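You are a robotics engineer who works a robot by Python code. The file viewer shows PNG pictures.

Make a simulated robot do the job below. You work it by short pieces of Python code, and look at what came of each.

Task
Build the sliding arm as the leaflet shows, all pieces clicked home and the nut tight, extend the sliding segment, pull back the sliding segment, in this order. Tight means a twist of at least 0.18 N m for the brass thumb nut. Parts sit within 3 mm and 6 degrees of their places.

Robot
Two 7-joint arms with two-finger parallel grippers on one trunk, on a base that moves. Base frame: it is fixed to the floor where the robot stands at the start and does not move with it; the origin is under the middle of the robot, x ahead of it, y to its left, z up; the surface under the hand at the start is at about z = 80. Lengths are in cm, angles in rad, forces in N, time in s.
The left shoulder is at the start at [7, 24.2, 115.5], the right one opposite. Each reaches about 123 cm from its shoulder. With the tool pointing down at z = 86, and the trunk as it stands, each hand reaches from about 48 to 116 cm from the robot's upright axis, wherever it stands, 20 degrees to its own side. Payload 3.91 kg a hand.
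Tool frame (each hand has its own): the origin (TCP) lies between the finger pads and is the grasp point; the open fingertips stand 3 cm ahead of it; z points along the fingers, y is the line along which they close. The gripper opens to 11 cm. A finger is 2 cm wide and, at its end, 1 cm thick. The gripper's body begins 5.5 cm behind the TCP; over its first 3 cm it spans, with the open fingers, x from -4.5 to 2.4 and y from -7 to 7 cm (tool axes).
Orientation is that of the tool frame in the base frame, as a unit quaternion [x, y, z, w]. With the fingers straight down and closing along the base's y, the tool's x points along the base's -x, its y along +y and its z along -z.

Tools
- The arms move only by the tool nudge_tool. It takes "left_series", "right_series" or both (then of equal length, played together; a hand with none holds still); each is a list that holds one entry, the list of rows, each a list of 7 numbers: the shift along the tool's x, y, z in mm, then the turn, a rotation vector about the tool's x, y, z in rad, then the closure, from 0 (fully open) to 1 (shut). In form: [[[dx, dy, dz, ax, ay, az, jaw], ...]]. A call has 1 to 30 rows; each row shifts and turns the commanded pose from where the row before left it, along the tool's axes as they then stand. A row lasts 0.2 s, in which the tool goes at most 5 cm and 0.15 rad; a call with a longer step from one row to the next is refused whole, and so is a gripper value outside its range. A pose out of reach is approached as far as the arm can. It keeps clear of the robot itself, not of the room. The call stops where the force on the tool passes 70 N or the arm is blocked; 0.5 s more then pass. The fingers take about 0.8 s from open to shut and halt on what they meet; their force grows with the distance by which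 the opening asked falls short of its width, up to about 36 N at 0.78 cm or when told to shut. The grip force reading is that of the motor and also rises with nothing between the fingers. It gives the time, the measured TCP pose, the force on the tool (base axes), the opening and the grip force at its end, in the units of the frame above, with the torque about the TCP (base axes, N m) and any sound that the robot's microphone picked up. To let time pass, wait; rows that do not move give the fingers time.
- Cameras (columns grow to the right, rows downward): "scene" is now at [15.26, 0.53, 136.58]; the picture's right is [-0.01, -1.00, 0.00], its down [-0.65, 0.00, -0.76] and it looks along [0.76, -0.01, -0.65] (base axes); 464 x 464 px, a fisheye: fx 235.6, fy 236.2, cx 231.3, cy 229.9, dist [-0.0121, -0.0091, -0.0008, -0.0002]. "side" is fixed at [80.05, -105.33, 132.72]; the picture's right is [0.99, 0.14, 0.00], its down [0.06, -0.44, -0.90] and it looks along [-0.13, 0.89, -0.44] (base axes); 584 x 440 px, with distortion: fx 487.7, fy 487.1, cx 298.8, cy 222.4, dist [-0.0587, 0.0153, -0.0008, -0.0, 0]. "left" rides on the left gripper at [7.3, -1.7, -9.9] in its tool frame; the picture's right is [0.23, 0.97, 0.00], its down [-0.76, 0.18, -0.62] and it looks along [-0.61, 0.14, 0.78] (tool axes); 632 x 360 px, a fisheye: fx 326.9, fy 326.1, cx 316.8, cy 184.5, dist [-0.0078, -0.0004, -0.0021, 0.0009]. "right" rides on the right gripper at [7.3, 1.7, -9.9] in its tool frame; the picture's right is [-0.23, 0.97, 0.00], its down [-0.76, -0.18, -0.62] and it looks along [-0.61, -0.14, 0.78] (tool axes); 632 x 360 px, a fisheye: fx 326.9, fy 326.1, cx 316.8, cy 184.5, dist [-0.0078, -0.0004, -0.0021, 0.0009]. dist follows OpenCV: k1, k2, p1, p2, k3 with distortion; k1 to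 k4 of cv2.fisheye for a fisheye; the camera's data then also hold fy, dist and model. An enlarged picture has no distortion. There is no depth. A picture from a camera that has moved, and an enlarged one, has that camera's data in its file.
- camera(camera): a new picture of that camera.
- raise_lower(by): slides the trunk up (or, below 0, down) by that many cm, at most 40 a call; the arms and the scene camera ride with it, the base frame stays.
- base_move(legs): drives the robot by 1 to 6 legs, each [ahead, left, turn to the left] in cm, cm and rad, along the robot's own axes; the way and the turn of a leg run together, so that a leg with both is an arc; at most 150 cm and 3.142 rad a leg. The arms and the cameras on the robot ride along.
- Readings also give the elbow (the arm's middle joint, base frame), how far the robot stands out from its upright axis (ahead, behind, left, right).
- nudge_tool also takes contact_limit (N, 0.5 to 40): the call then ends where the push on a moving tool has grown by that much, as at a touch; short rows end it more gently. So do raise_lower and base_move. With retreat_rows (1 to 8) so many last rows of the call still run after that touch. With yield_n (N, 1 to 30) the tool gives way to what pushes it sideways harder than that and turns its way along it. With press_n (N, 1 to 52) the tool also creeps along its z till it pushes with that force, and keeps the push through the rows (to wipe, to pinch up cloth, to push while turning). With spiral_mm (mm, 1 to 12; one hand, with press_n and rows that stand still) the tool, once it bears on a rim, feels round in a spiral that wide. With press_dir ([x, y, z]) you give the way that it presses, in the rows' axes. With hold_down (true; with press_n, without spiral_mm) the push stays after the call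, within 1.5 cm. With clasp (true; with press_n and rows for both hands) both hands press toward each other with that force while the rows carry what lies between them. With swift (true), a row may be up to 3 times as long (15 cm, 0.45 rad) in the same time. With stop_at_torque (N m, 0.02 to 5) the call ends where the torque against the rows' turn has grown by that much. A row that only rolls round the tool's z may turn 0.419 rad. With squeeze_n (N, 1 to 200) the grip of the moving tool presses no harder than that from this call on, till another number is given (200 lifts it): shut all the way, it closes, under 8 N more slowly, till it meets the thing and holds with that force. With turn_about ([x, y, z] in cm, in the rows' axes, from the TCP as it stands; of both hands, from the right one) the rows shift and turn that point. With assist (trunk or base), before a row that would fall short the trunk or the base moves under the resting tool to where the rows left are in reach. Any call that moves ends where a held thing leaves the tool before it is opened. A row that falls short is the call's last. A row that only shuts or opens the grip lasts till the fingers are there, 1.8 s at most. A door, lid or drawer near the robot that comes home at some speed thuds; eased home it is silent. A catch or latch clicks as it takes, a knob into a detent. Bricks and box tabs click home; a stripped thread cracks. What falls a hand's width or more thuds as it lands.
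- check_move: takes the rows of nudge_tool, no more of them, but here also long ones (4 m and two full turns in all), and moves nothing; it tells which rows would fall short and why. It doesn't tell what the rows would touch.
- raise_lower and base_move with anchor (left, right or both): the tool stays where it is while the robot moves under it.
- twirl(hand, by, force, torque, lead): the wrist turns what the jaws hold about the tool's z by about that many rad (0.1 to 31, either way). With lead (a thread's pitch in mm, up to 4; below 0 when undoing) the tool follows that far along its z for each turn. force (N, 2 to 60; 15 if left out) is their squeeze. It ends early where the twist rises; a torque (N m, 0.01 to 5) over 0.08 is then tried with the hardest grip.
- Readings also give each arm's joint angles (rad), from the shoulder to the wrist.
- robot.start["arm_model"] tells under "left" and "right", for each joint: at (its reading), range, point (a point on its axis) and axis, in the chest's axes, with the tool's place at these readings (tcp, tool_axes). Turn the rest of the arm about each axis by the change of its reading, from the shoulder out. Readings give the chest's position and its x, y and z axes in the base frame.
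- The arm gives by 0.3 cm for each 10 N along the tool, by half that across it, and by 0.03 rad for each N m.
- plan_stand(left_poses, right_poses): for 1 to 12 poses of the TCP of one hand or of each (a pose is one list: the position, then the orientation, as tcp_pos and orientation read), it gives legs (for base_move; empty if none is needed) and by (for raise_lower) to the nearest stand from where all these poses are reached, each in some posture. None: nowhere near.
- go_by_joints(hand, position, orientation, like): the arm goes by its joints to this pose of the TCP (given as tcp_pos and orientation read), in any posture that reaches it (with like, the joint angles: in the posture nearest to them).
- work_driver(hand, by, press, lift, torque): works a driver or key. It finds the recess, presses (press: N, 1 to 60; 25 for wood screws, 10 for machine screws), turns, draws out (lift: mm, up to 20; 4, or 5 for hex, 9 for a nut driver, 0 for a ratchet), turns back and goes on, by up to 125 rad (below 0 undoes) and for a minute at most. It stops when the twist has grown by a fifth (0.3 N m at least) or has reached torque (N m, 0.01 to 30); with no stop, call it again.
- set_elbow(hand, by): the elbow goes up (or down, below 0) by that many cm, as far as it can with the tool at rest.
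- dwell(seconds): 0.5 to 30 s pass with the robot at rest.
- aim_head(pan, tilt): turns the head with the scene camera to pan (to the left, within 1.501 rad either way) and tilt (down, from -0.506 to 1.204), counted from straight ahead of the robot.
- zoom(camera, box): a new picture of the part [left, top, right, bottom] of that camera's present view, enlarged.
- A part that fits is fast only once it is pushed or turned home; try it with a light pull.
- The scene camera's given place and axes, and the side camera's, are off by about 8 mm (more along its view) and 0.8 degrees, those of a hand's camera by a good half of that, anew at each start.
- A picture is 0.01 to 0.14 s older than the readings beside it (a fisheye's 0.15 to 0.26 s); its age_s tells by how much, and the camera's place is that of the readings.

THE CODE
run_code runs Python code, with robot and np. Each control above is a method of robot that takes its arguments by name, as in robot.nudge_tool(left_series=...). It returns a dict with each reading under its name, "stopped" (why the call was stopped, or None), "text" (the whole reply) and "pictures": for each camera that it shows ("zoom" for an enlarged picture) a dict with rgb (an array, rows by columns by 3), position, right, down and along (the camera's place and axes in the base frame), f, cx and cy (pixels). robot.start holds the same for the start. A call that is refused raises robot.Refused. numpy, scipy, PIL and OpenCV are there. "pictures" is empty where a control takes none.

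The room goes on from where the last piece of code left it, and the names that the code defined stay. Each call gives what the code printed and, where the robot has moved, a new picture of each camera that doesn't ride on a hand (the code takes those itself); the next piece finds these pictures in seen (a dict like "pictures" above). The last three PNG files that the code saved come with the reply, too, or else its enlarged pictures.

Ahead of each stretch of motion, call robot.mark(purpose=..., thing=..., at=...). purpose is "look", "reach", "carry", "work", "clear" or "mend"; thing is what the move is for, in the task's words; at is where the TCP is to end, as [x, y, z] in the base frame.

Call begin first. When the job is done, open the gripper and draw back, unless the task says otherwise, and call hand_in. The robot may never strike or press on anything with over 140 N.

Request:
begin()

```text
The code runs in /workdir/runs/start0.
clock: 0.0
left_tcp_pos: [46.8, 62.11, 106.39]
left_orientation: [0.0, 1.0, 0.001, 0.0]
left_ft_force: [-0.7, -0.4, 0.7]
left_ft_torque: [0.0, -0.01, -0.01]
left_finger_gap: 11.01
left_gripper_force: 0.1
left_joint angles: [-0.461, 1.3, 0.869, 2.175, 1.581, -2.025, 0.435]
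left_elbow: [3.79, 77.0, 103.84]
right_tcp_pos: [63.46, 9.74, 110.09]
right_orientation: [0.0, 1.0, -0.001, 0.0]
right_ft_force: [0.2, 0.4, 0.5]
right_ft_torque: [-0.02, 0.01, 0.0]
right_finger_gap: 11.01
right_gripper_force: 0.1
right_joint angles: [1.452, 0.3, -1.162, 1.908, -1.564, 1.957, -1.559]
right_elbow: [59.4, -36.87, 110.76]
trunk travel left (down, up): [-60.0, 34.0]
robot x, y, heading: [0.1, 0.13, -0.002]
stands out: [69.7, 27.0, 86.2, 44.8]
chest position: [0.78, 0.48, 115.37]
chest axes: [[1.0, 0.0, -0.0073], [0.0, 1.0, -0.0044], [0.0073, 0.0044, 1.0]]
head pan, tilt: [-0.009, 0.707]
at 0 s; pictures: scene, side
```

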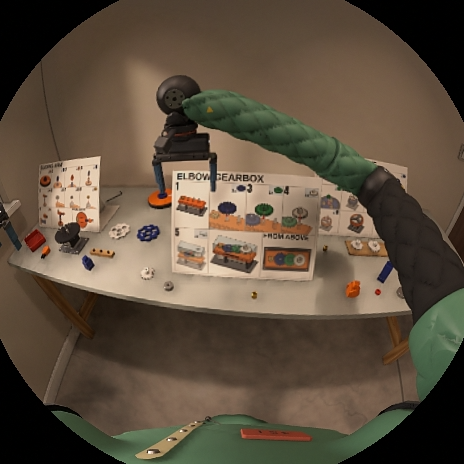

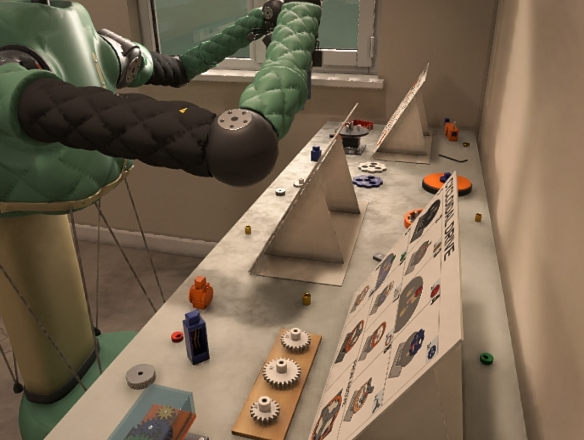

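```python
from PIL import Image
import json
def save(p,name):
    Image.fromarray(p['rgb']).save(name)
def zz(cam,box,name=None):
    r=robot.zoom(camera=cam,box=box)
    p=r['pictures']['zoom']
    if name: save(p,name)
    return p
print(robot.start.keys())
print({k:v for k,v in robot.start['pictures']['scene'].items() if k!='rgb'})
p1=zz('scene',[25,145,115,240],'a.png')
p2=zz('scene',[10,195,130,290],'b.png')
p3=zz('scene',[165,160,325,290],'c.png')
print(p1['rgb'].shape)
```

```text
dict_keys(['stopped', 'text', 'clock', 'left_tcp_pos', 'left_orientation', 'left_ft_force', 'left_ft_torque', 'left_finger_gap', 'left_gripper_force', 'left_joint angles', 'left_elbow', 'right_tcp_pos', 'right_orientation', 'right_ft_force', 'right_ft_torque', 'right_finger_gap', 'right_gripper_force', 'right_joint angles', 'right_elbow', 'trunk travel left (down, up)', 'robot x, y, heading', 'stands out', 'chest position', 'chest axes', 'head pan, tilt', 'pictures', 'arm_model'])
{'position': array([ 15.26,   0.53, 136.58]), 'right': array([-0.0084, -1.    ,  0.0045]), 'down': array([-0.6543,  0.0021, -0.7563]), 'along': array([ 0.7562, -0.0093, -0.6543]), 'f': 235.6, 'cx': 231.3, 'cy': 229.9, 'fy': 236.2, 'dist': array([-0.0121, -0.0091, -0.0008, -0.0002]), 'model': 'fisheye', 'age_s': 0.188}
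(464, 464, 3)
at 0 s; pictures: a.png, b.png, c.png
```

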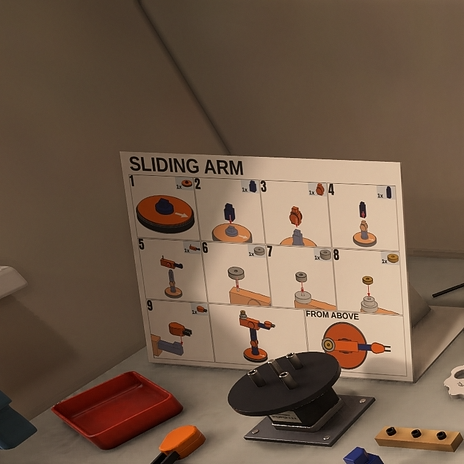

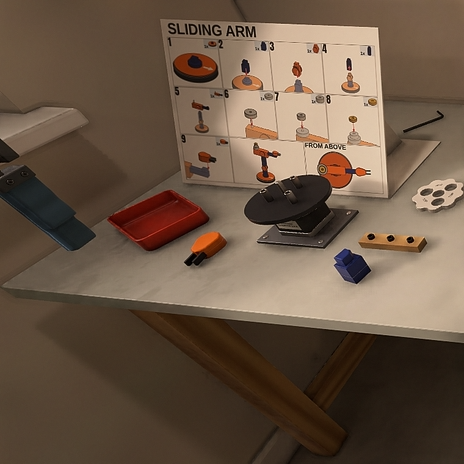

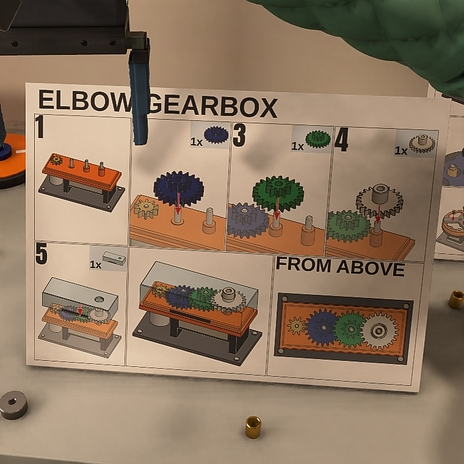

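```python
def zb(cam,box,name,s=2):
    p=zz(cam,box)
    im=Image.fromarray(p['rgb']); im=im.resize((int(im.width*s),int(im.height*s)),Image.LANCZOS); im.save(name)
    return p
p1=zb('scene',[32,155,109,232],'a.png',2.5)
p2=zb('scene',[35,165,75,205],'b.png',2)
p3=zb('scene',[65,162,105,202],'c.png',2)
```

```text
at 0 s; pictures: a.png, b.png, c.png
```

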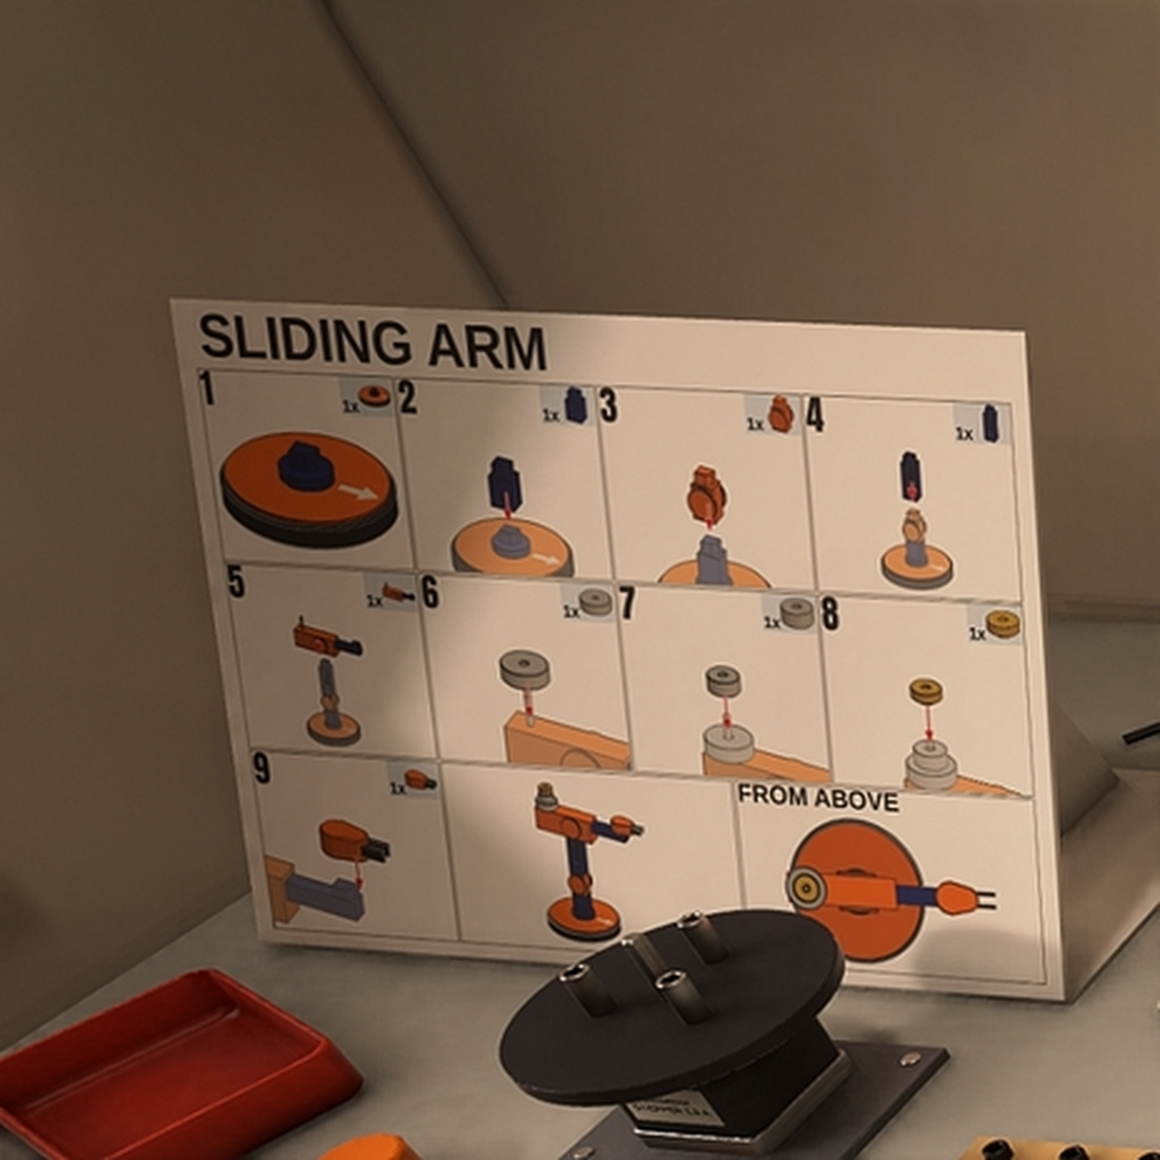

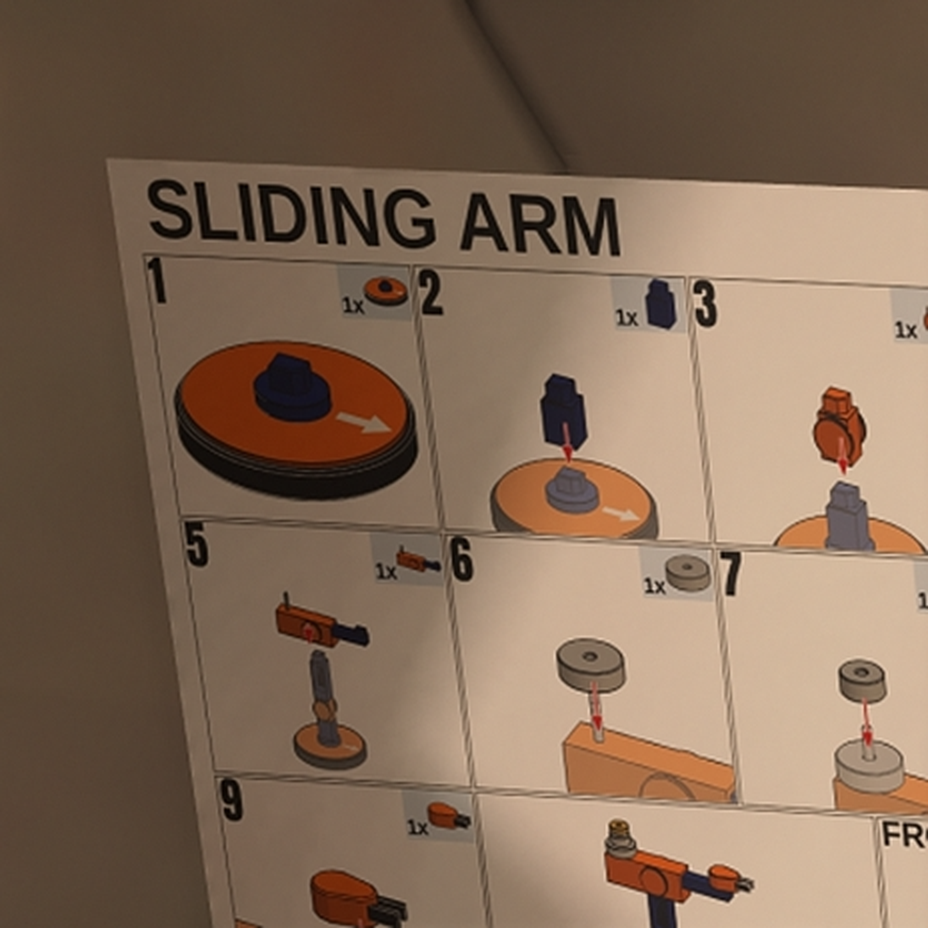

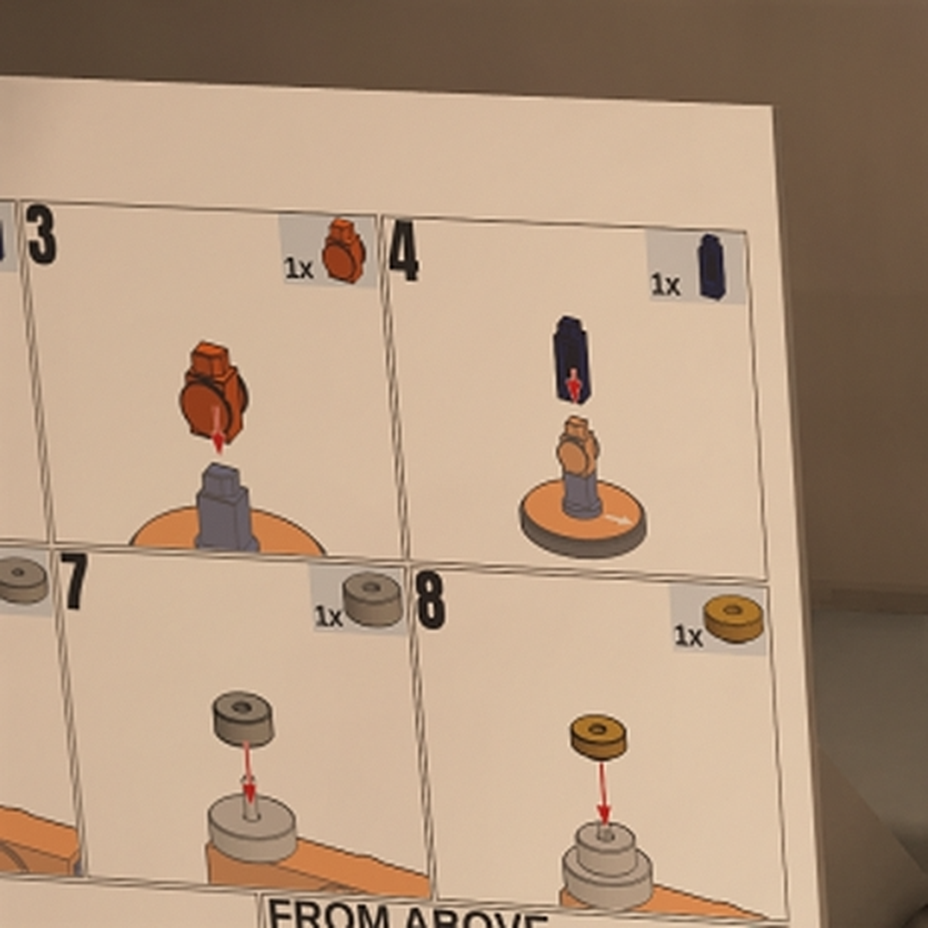

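```python
p1=zb('side',[400,100,500,200],'a.png',2)
p2=zb('side',[265,105,395,205],'b.png',2)
p3=zb('side',[100,260,260,420],'c.png',2)
print(p1['rgb'].shape,{k:v for k,v in p1.items() if k!='rgb'})
```

```text
(443, 584, 3) {'position': array([  80.05, -105.33,  132.72]), 'right': array([0.9895, 0.1449, 0.    ]), 'down': array([ 0.0637, -0.4351, -0.8981]), 'along': array([-0.1301,  0.8886, -0.4398]), 'f': 2126.1, 'cx': -373.4, 'cy': 540.5, 'age_s': 0.052}
at 0 s; pictures: a.png, b.png, c.png
```

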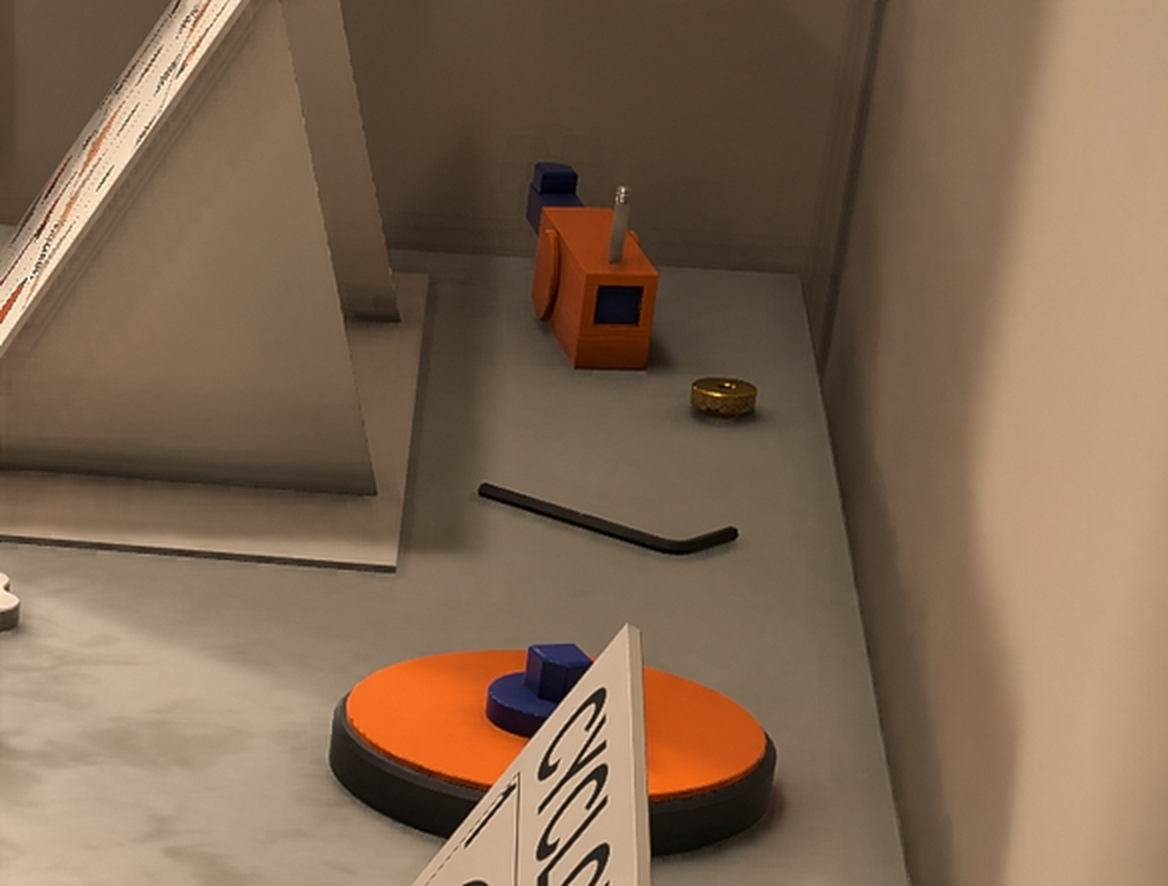

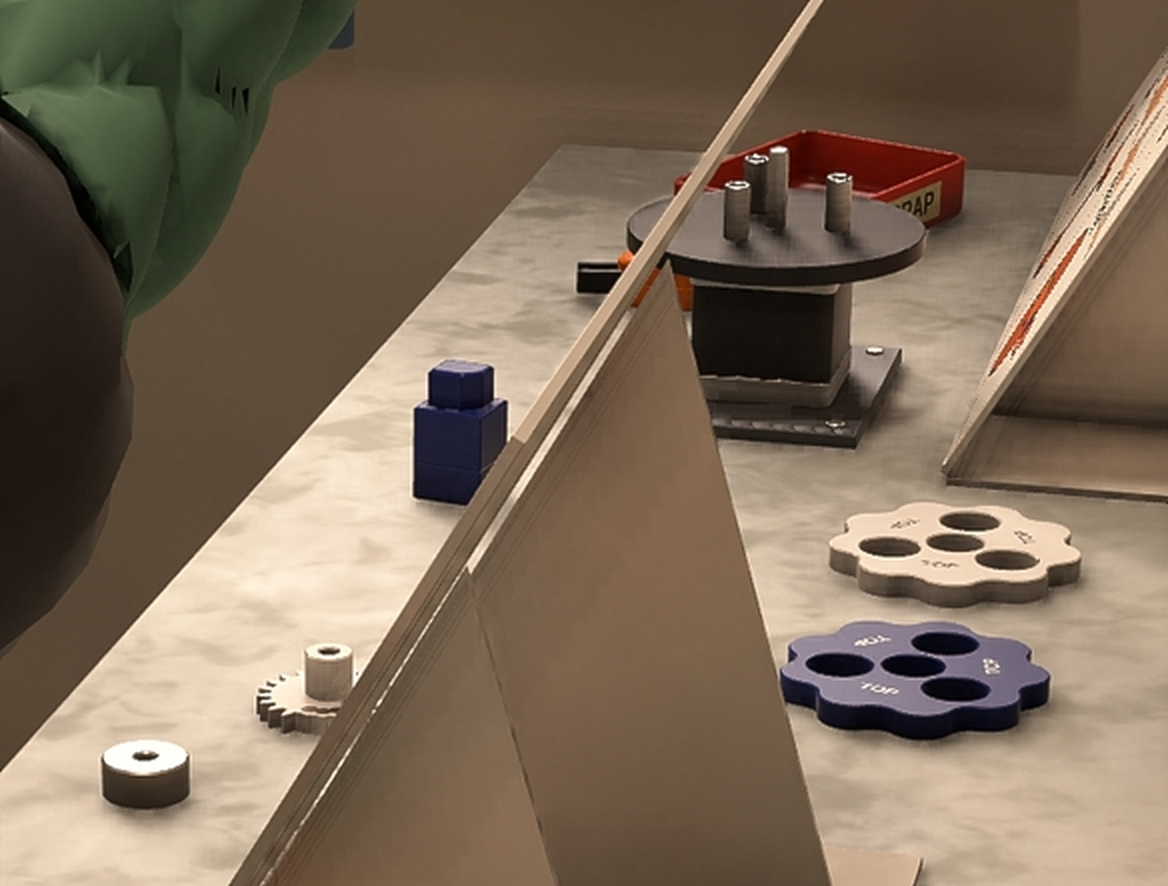

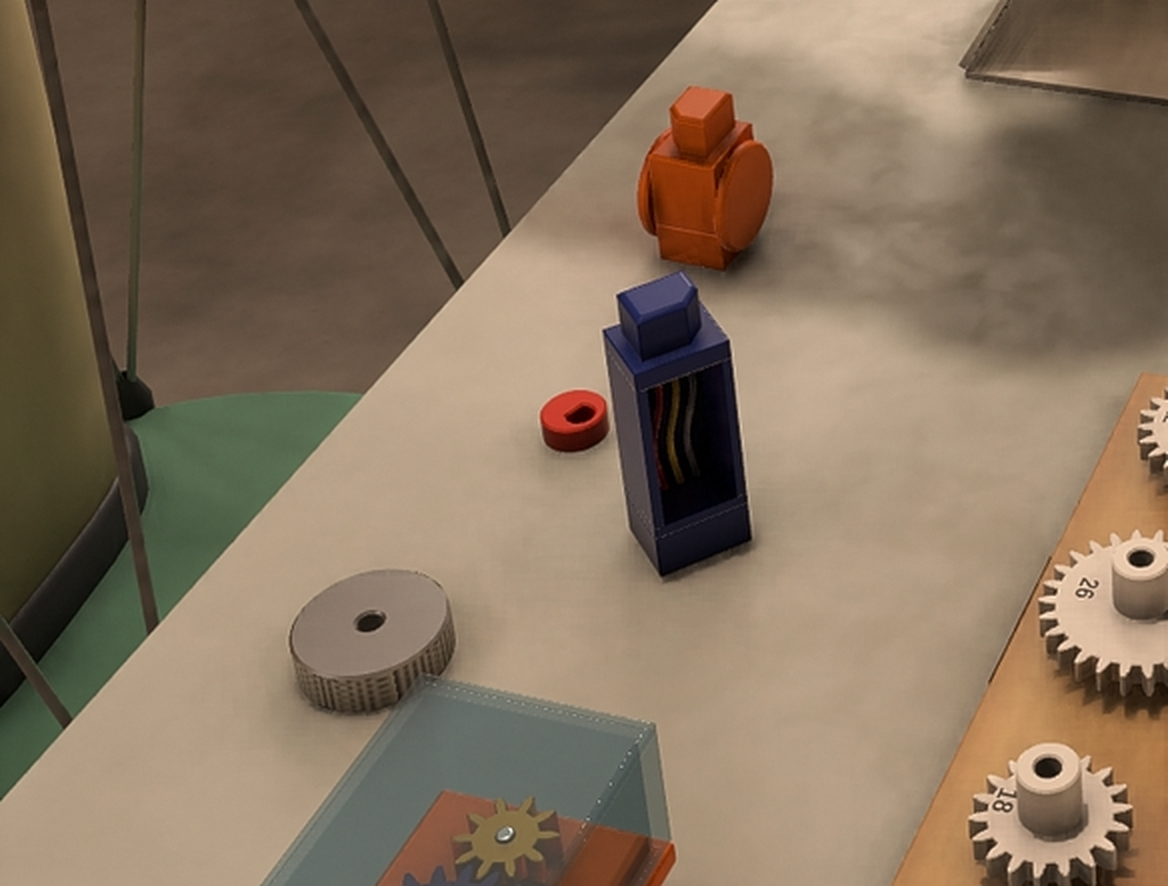

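```python
import cv2
from scipy.spatial.transform import Rotation as R
def ray(p,u,v):
    fx=p['f']; fy=p.get('fy',fx)
    if 'dist' in p and p.get('model')=='fisheye':
        K=np.array([[fx,0,p['cx']],[0,fy,p['cy']],[0,0,1.]])
        x=(u-p['cx'])/fx; y=(v-p['cy'])/fy
        td=np.hypot(x,y); k=p['dist']; t=td
        for _ in range(20):
            t=td/(1+k[0]*t**2+k[1]*t**4+k[2]*t**6+k[3]*t**8)
        d=np.array([x/td*np.sin(t),y/td*np.sin(t),np.cos(t)]) if td>1e-9 else np.array([0,0,1.])
    elif 'dist' in p:
        K=np.array([[fx,0,p['cx']],[0,fy,p['cy']],[0,0,1.]])
        xy=cv2.undistortPoints(np.array([[[u,v]]],float),K,np.array(p['dist'],float))[0,0]
        d=np.array([xy[0],xy[1],1.])
    else:
        d=np.array([(u-p['cx'])/fx,(v-p['cy'])/fy,1.])
    w=d[0]*np.array(p['right'])+d[1]*np.array(p['down'])+d[2]*np.array(p['along'])
    return np.array(p['position'],float),w/np.linalg.norm(w)
def onz(p,u,v,z,s=1):
    if s!=1: u=(u+.5)/s-.5; v=(v+.5)/s-.5
    o,d=ray(p,u,v); return o+d*(z-o[2])/d[2]
def proj(p,X):
    X=np.array(X,float)-p['position']
    c=np.array([X@p['right'],X@p['down'],X@p['along']])
    fx=p['f']; fy=p.get('fy',fx)
    if p.get('model')=='fisheye':
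        r=np.hypot(c[0],c[1]); t=np.arctan2(r,c[2]); k=p['dist']
        td=t*(1+k[0]*t**2+k[1]*t**4+k[2]*t**6+k[3]*t**8)
        return np.array([p['cx']+fx*td*c[0]/r,p['cy']+fy*td*c[1]/r])
    x,y=c[0]/c[2],c[1]/c[2]
    if 'dist' in p:
        k1,k2,p1,p2,k3=p['dist']; r2=x*x+y*y; g=1+k1*r2+k2*r2**2+k3*r2**3
        x,y=x*g+2*p1*x*y+p2*(r2+2*x*x), y*g+p1*(r2+2*y*y)+2*p2*x*y
    return np.array([p['cx']+fx*x,p['cy']+fy*y])
def tri(rays):
    A=np.zeros((3,3));b=np.zeros(3)
    for o,d in rays:
        M=np.eye(3)-np.outer(d,d);A+=M;b+=M@o
    X=np.linalg.solve(A,b)
    return X,[round(float(np.linalg.norm(np.cross(X-o,d))),2) for o,d in rays]
np.set_printoptions(precision=2,suppress=True)
S0=robot.start['pictures']['scene'];D0=robot.start['pictures']['side']
for n,a,b in [('short post',(88,262),(315,153)),('joint',(353,289),(201,293)),('small wt',(168,286),(280,191)),('base',(160,198),(447,183)),('brass',(254,295),(248,230)),('red',(378,292),(177,337)),('bluegear',(148,233),(367,181))]:
    print(n,tri([ray(S0,*a),ray(D0,*b)]))
for n,b,z in [('slider',(451,130),82),('nut',(466,143),80.5),('wide',(141,376),81),('long',(198,360),80)]:
    print(n,onz(D0,*b,z))
print(onz(S0,46,253,81))
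pb=zb('scene',[135,170,195,230],'a.png',2)
pc=zb('scene',[335,245,415,315],'b.png',2)
pd=zb('scene',[20,225,105,285],'c.png',2)
```

```text
short post (array([62.46, 50.44, 81.52]), [0.43, 0.43])
joint (array([ 51.33, -36.16,  82.66]), [0.88, 0.88])
small wt (array([55.98, 19.2 , 80.  ]), [0.67, 0.67])
base (array([103.58,  32.24,  80.12]), [0.51, 0.51])
brass (array([52.87, -6.2 , 80.34]), [0.69, 0.69])
red (array([ 50.29, -46.4 ,  80.82]), [1.02, 1.02])
bluegear (array([80.2 , 31.75, 79.58]), [0.53, 0.53])
slider [111.97  86.99  82.  ]
nut [116.03  75.11  80.5 ]
wide [ 49.17 -55.35  81.  ]
long [ 55.94 -49.65  80.  ]
[65.39 75.35 81.  ]
at 0 s; pictures: a.png, b.png, c.png
```

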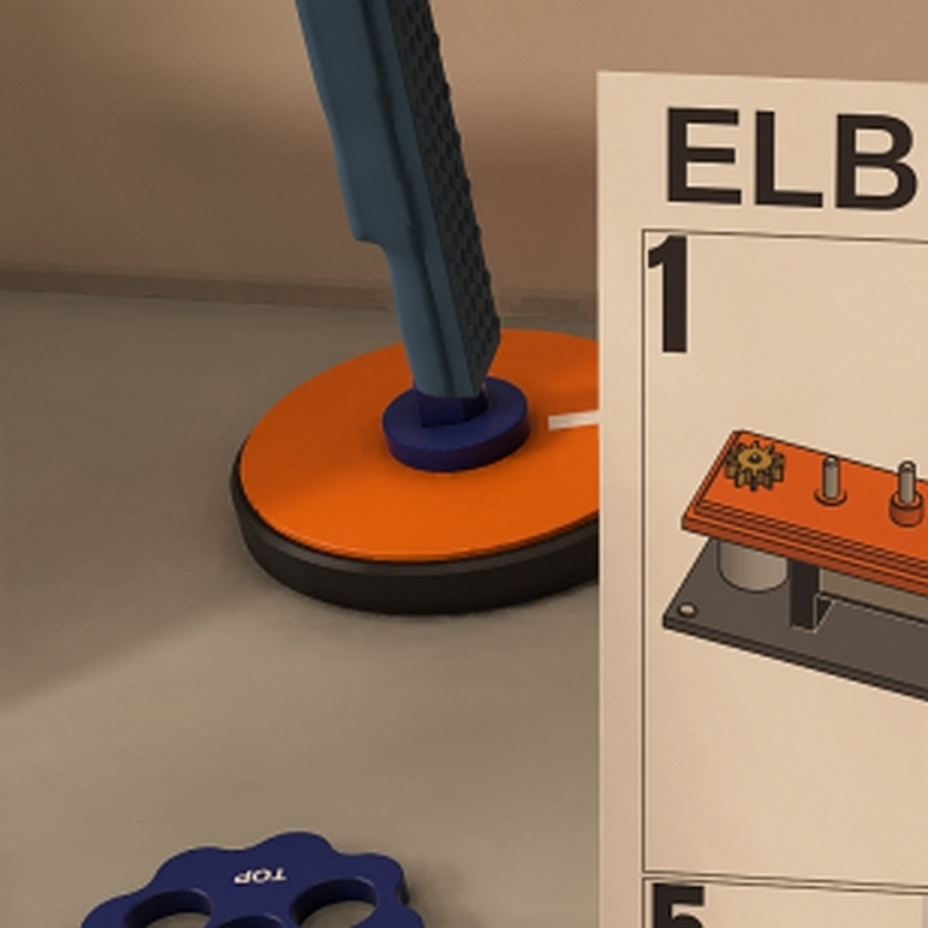

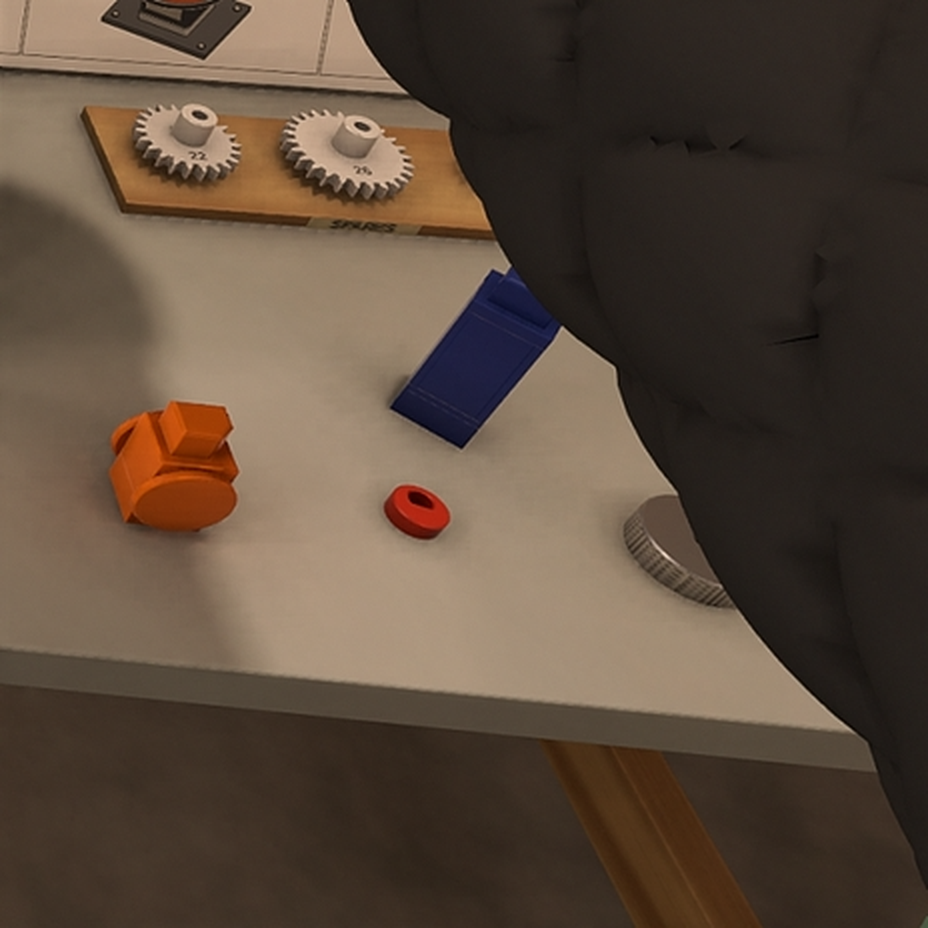

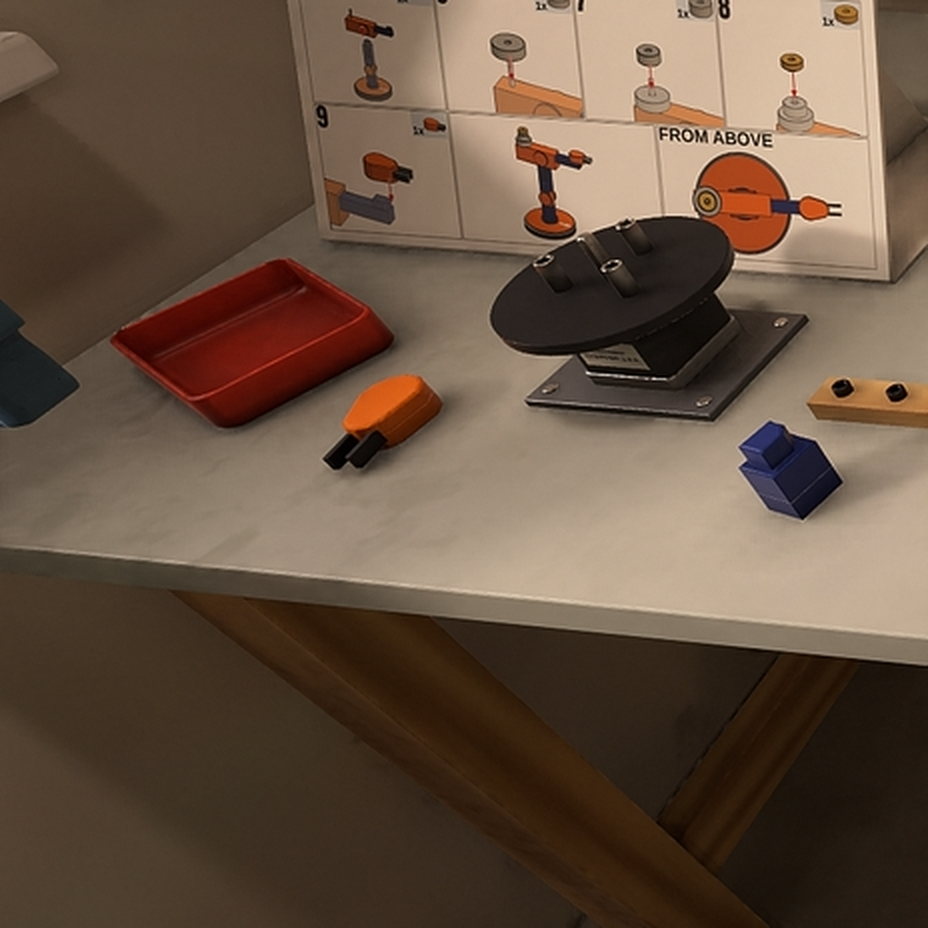

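```python
def cam(c,name=None,s=2):
    p=robot.camera(camera=c)['pictures'][c]
    if name:
        im=Image.fromarray(p['rgb']); im=im.resize((int(im.width*s),int(im.height*s)),Image.LANCZOS); im.save(name)
    return p
L0=cam('left','a.png');R0=cam('right','b.png')
print({k:v for k,v in L0.items() if k!='rgb'})
print({k:v for k,v in R0.items() if k!='rgb'})
print(robot.start['arm_model'])
Image.fromarray(D0['rgb']).resize((1168,880),Image.LANCZOS).save('c.png')
```

```text
{'position': array([ 39.57,  60.42, 116.22]), 'right': array([-0.23,  0.97, -0.  ]), 'down': array([0.76, 0.18, 0.62]), 'along': array([ 0.61,  0.14, -0.78]), 'f': 326.9, 'cx': 316.8, 'cy': 184.5, 'fy': 326.1, 'dist': array([-0.01, -0.  , -0.  ,  0.  ]), 'model': 'fisheye', 'age_s': 0.2}
{'position': array([ 56.02,  11.61, 119.95]), 'right': array([ 0.23,  0.97, -0.  ]), 'down': array([ 0.76, -0.18,  0.62]), 'along': array([ 0.6 , -0.14, -0.78]), 'f': 326.9, 'cx': 316.8, 'cy': 184.5, 'fy': 326.1, 'dist': array([-0.01, -0.  , -0.  ,  0.  ]), 'model': 'fisheye', 'age_s': 0.184}
{'left': {'at': [-0.46077, 1.30062, 0.86987, 2.17555, 1.58127, -2.02528, 0.43476], 'range': [[-1.15192, 2.96706], [-0.40143, 2.56563], [-2.56563, 2.56563], [0.03491, 2.51327], [-2.86234, 2.86234], [-2.00713, 2.00713], [-3.00197, 3.00197]], 'point': [[6.16, 15.08, 0.19], [6.16, 23.74, 0.22], [4.26, 39.39, -3.6], [3.19, 76.67, -11.11], [17.65, 73.94, -3.88], [45.11, 60.97, 11.29], [45.19, 61.01, 5.79]], 'axis': [[0.0, -1.0, -0.0044], [0.8989, 0.002, -0.4381], [0.1169, -0.9648, 0.2357], [0.4147, -0.1682, -0.8943], [-0.8089, 0.3821, -0.447], [-0.4211, -0.9069, -0.0131], [-0.0137, -0.0081, 0.9999]], 'slides': [False, False, False, False, False, False, False], 'tcp': [45.37, 61.12, -7.71], 'tool_axes': [[-0.9999, 0.0001, -0.0137], [0.0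, 1.0, 0.0081], [0.0137, 0.0081, -0.9999]]}, 'right': {'at': [1.45176, 0.30107, -1.16187, 1.90764, -1.56399, 1.95704, -1.5584], 'range': [[-1.15192, 2.96706], [-0.40143, 2.56563], [-2.56563, 2.56563], [0.03491, 2.51327], [-2.86234, 2.86234], [-2.00713, 2.00713], [-3.00197, 3.00197]], 'point': [[6.16, -16.09, 0.05], [6.16, -24.76, 0.01], [21.56, -29.56, -1.74], [58.66, -37.52, -4.45], [62.1, -22.73, 1.75], [61.54, 8.61, 14.77], [61.61, 8.65, 9.27]], 'axis': [[0.0, -1.0, -0.0044], [-0.1115, 0.0044, -0.9938], [0.9491, -0.296, -0.1078], [-0.0149, -0.3838, 0.9233], [-0.0167, 0.9234, 0.3836], [-0.9998, -0.0123, -0.0138], [0.0137, 0.0076, -0.9999]], 'slides': [False, False, False, False, False, False, False], 'tcp': [61.8, 8.76, -4.22], 'tool_axes': [[-0.9999, 0.0, -0.0137], [-0.0001, 1.0, 0.0076], [0.0137, 0.0076, -0.9999]]}}
at 0 s; pictures: a.png, b.png, c.png
```

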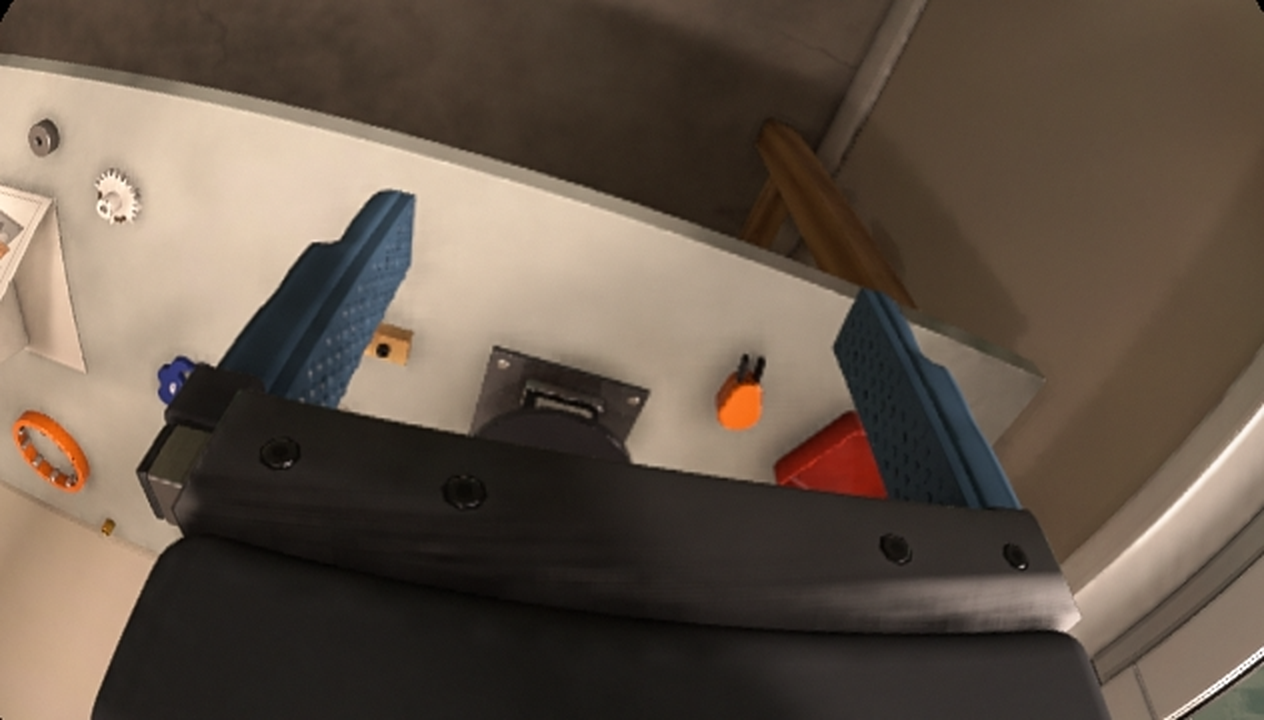

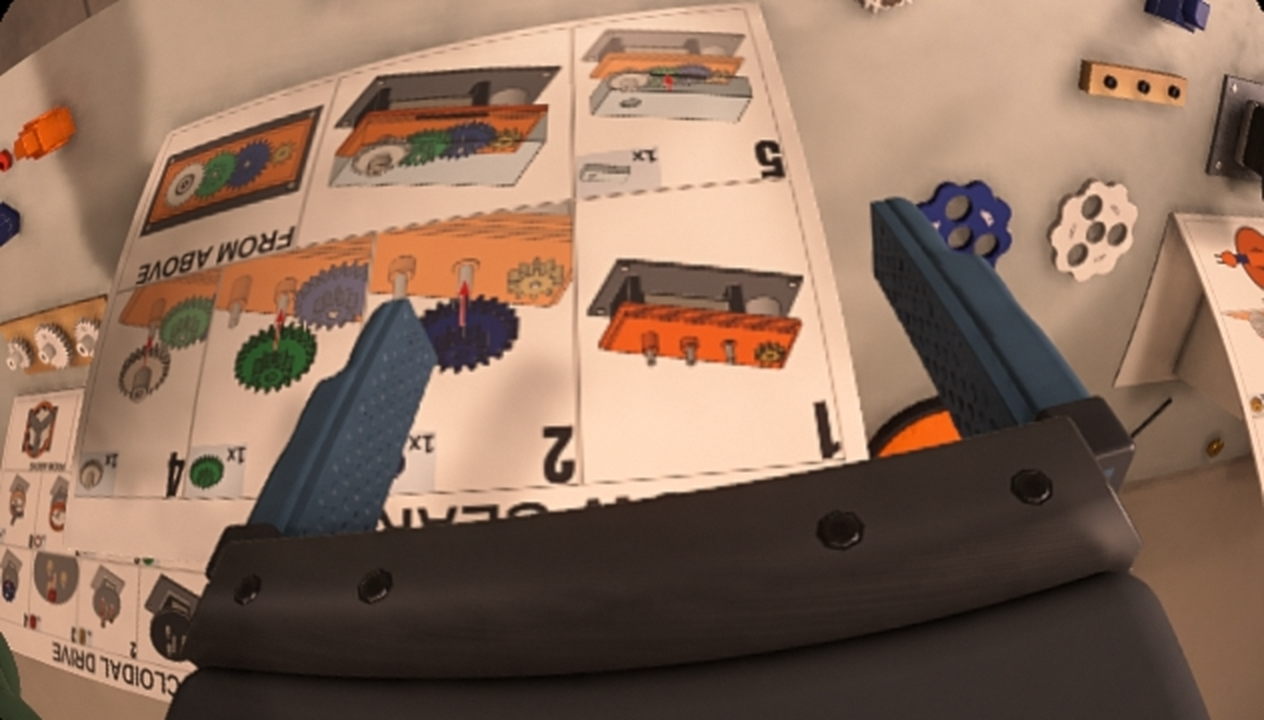

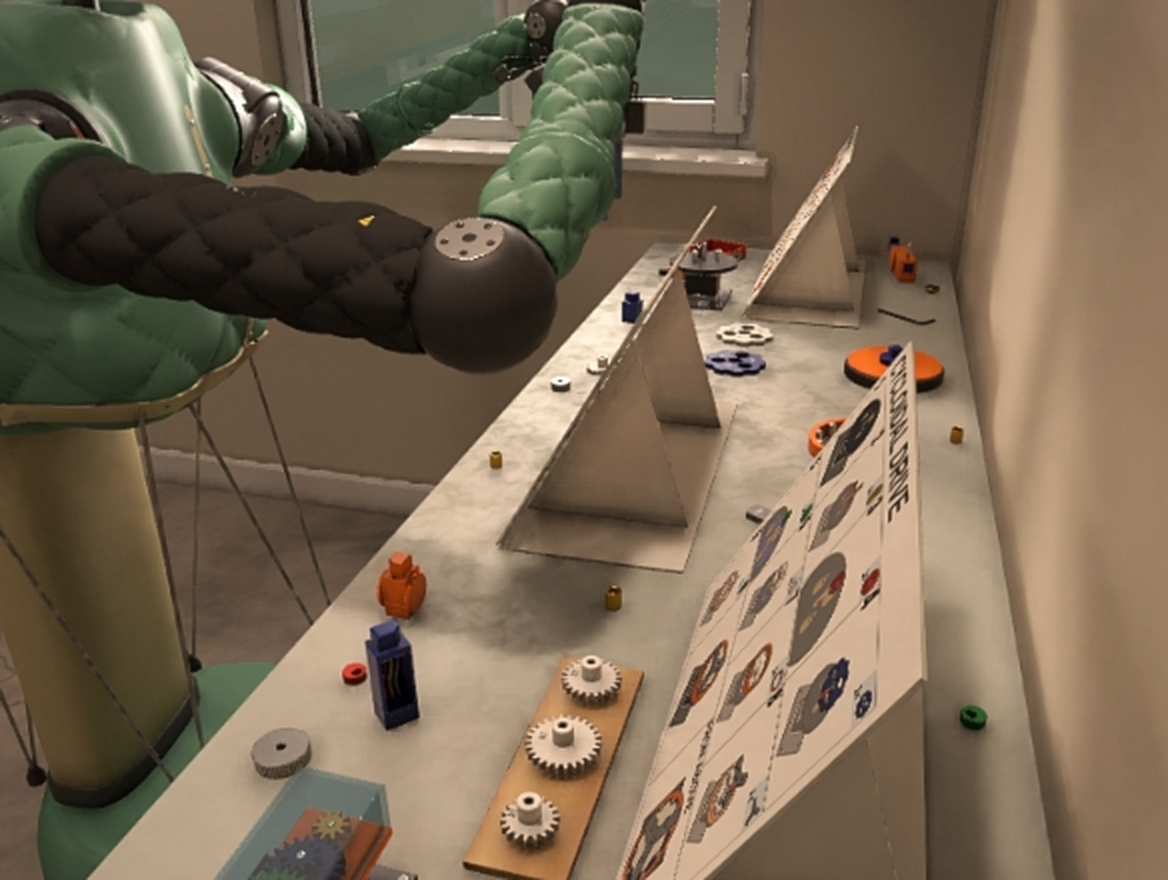

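```python
pA=zb('side',[340,40,500,200],'a.png',2)
pB=zb('side',[230,85,400,295],'b.png',2)
pC=zb('scene',[0,100,180,340],'c.png',2)
for p in (pA,pB,pC): print({k:v for k,v in p.items() if k!='rgb'})
```

```text
{'position': array([  80.05, -105.33,  132.72]), 'right': array([0.99, 0.14, 0.  ]), 'down': array([ 0.06, -0.44, -0.9 ]), 'along': array([-0.13,  0.89, -0.44]), 'f': 1323.7, 'cx': -41.7, 'cy': 503.6, 'age_s': 0.052}
{'position': array([  80.05, -105.33,  132.72]), 'right': array([0.99, 0.14, 0.  ]), 'down': array([ 0.06, -0.44, -0.9 ]), 'along': array([-0.13,  0.89, -0.44]), 'f': 1021.4, 'cx': 257.7, 'cy': 289.8, 'age_s': 0.052}
{'position': array([ 15.26,   0.53, 136.58]), 'right': array([-0.01, -1.  ,  0.  ]), 'down': array([-0.65,  0.  , -0.76]), 'along': array([ 0.76, -0.01, -0.65]), 'f': 108.2, 'cx': 231.8, 'cy': 231.8, 'age_s': 0.188}
at 0 s; pictures: a.png, b.png, c.png
```

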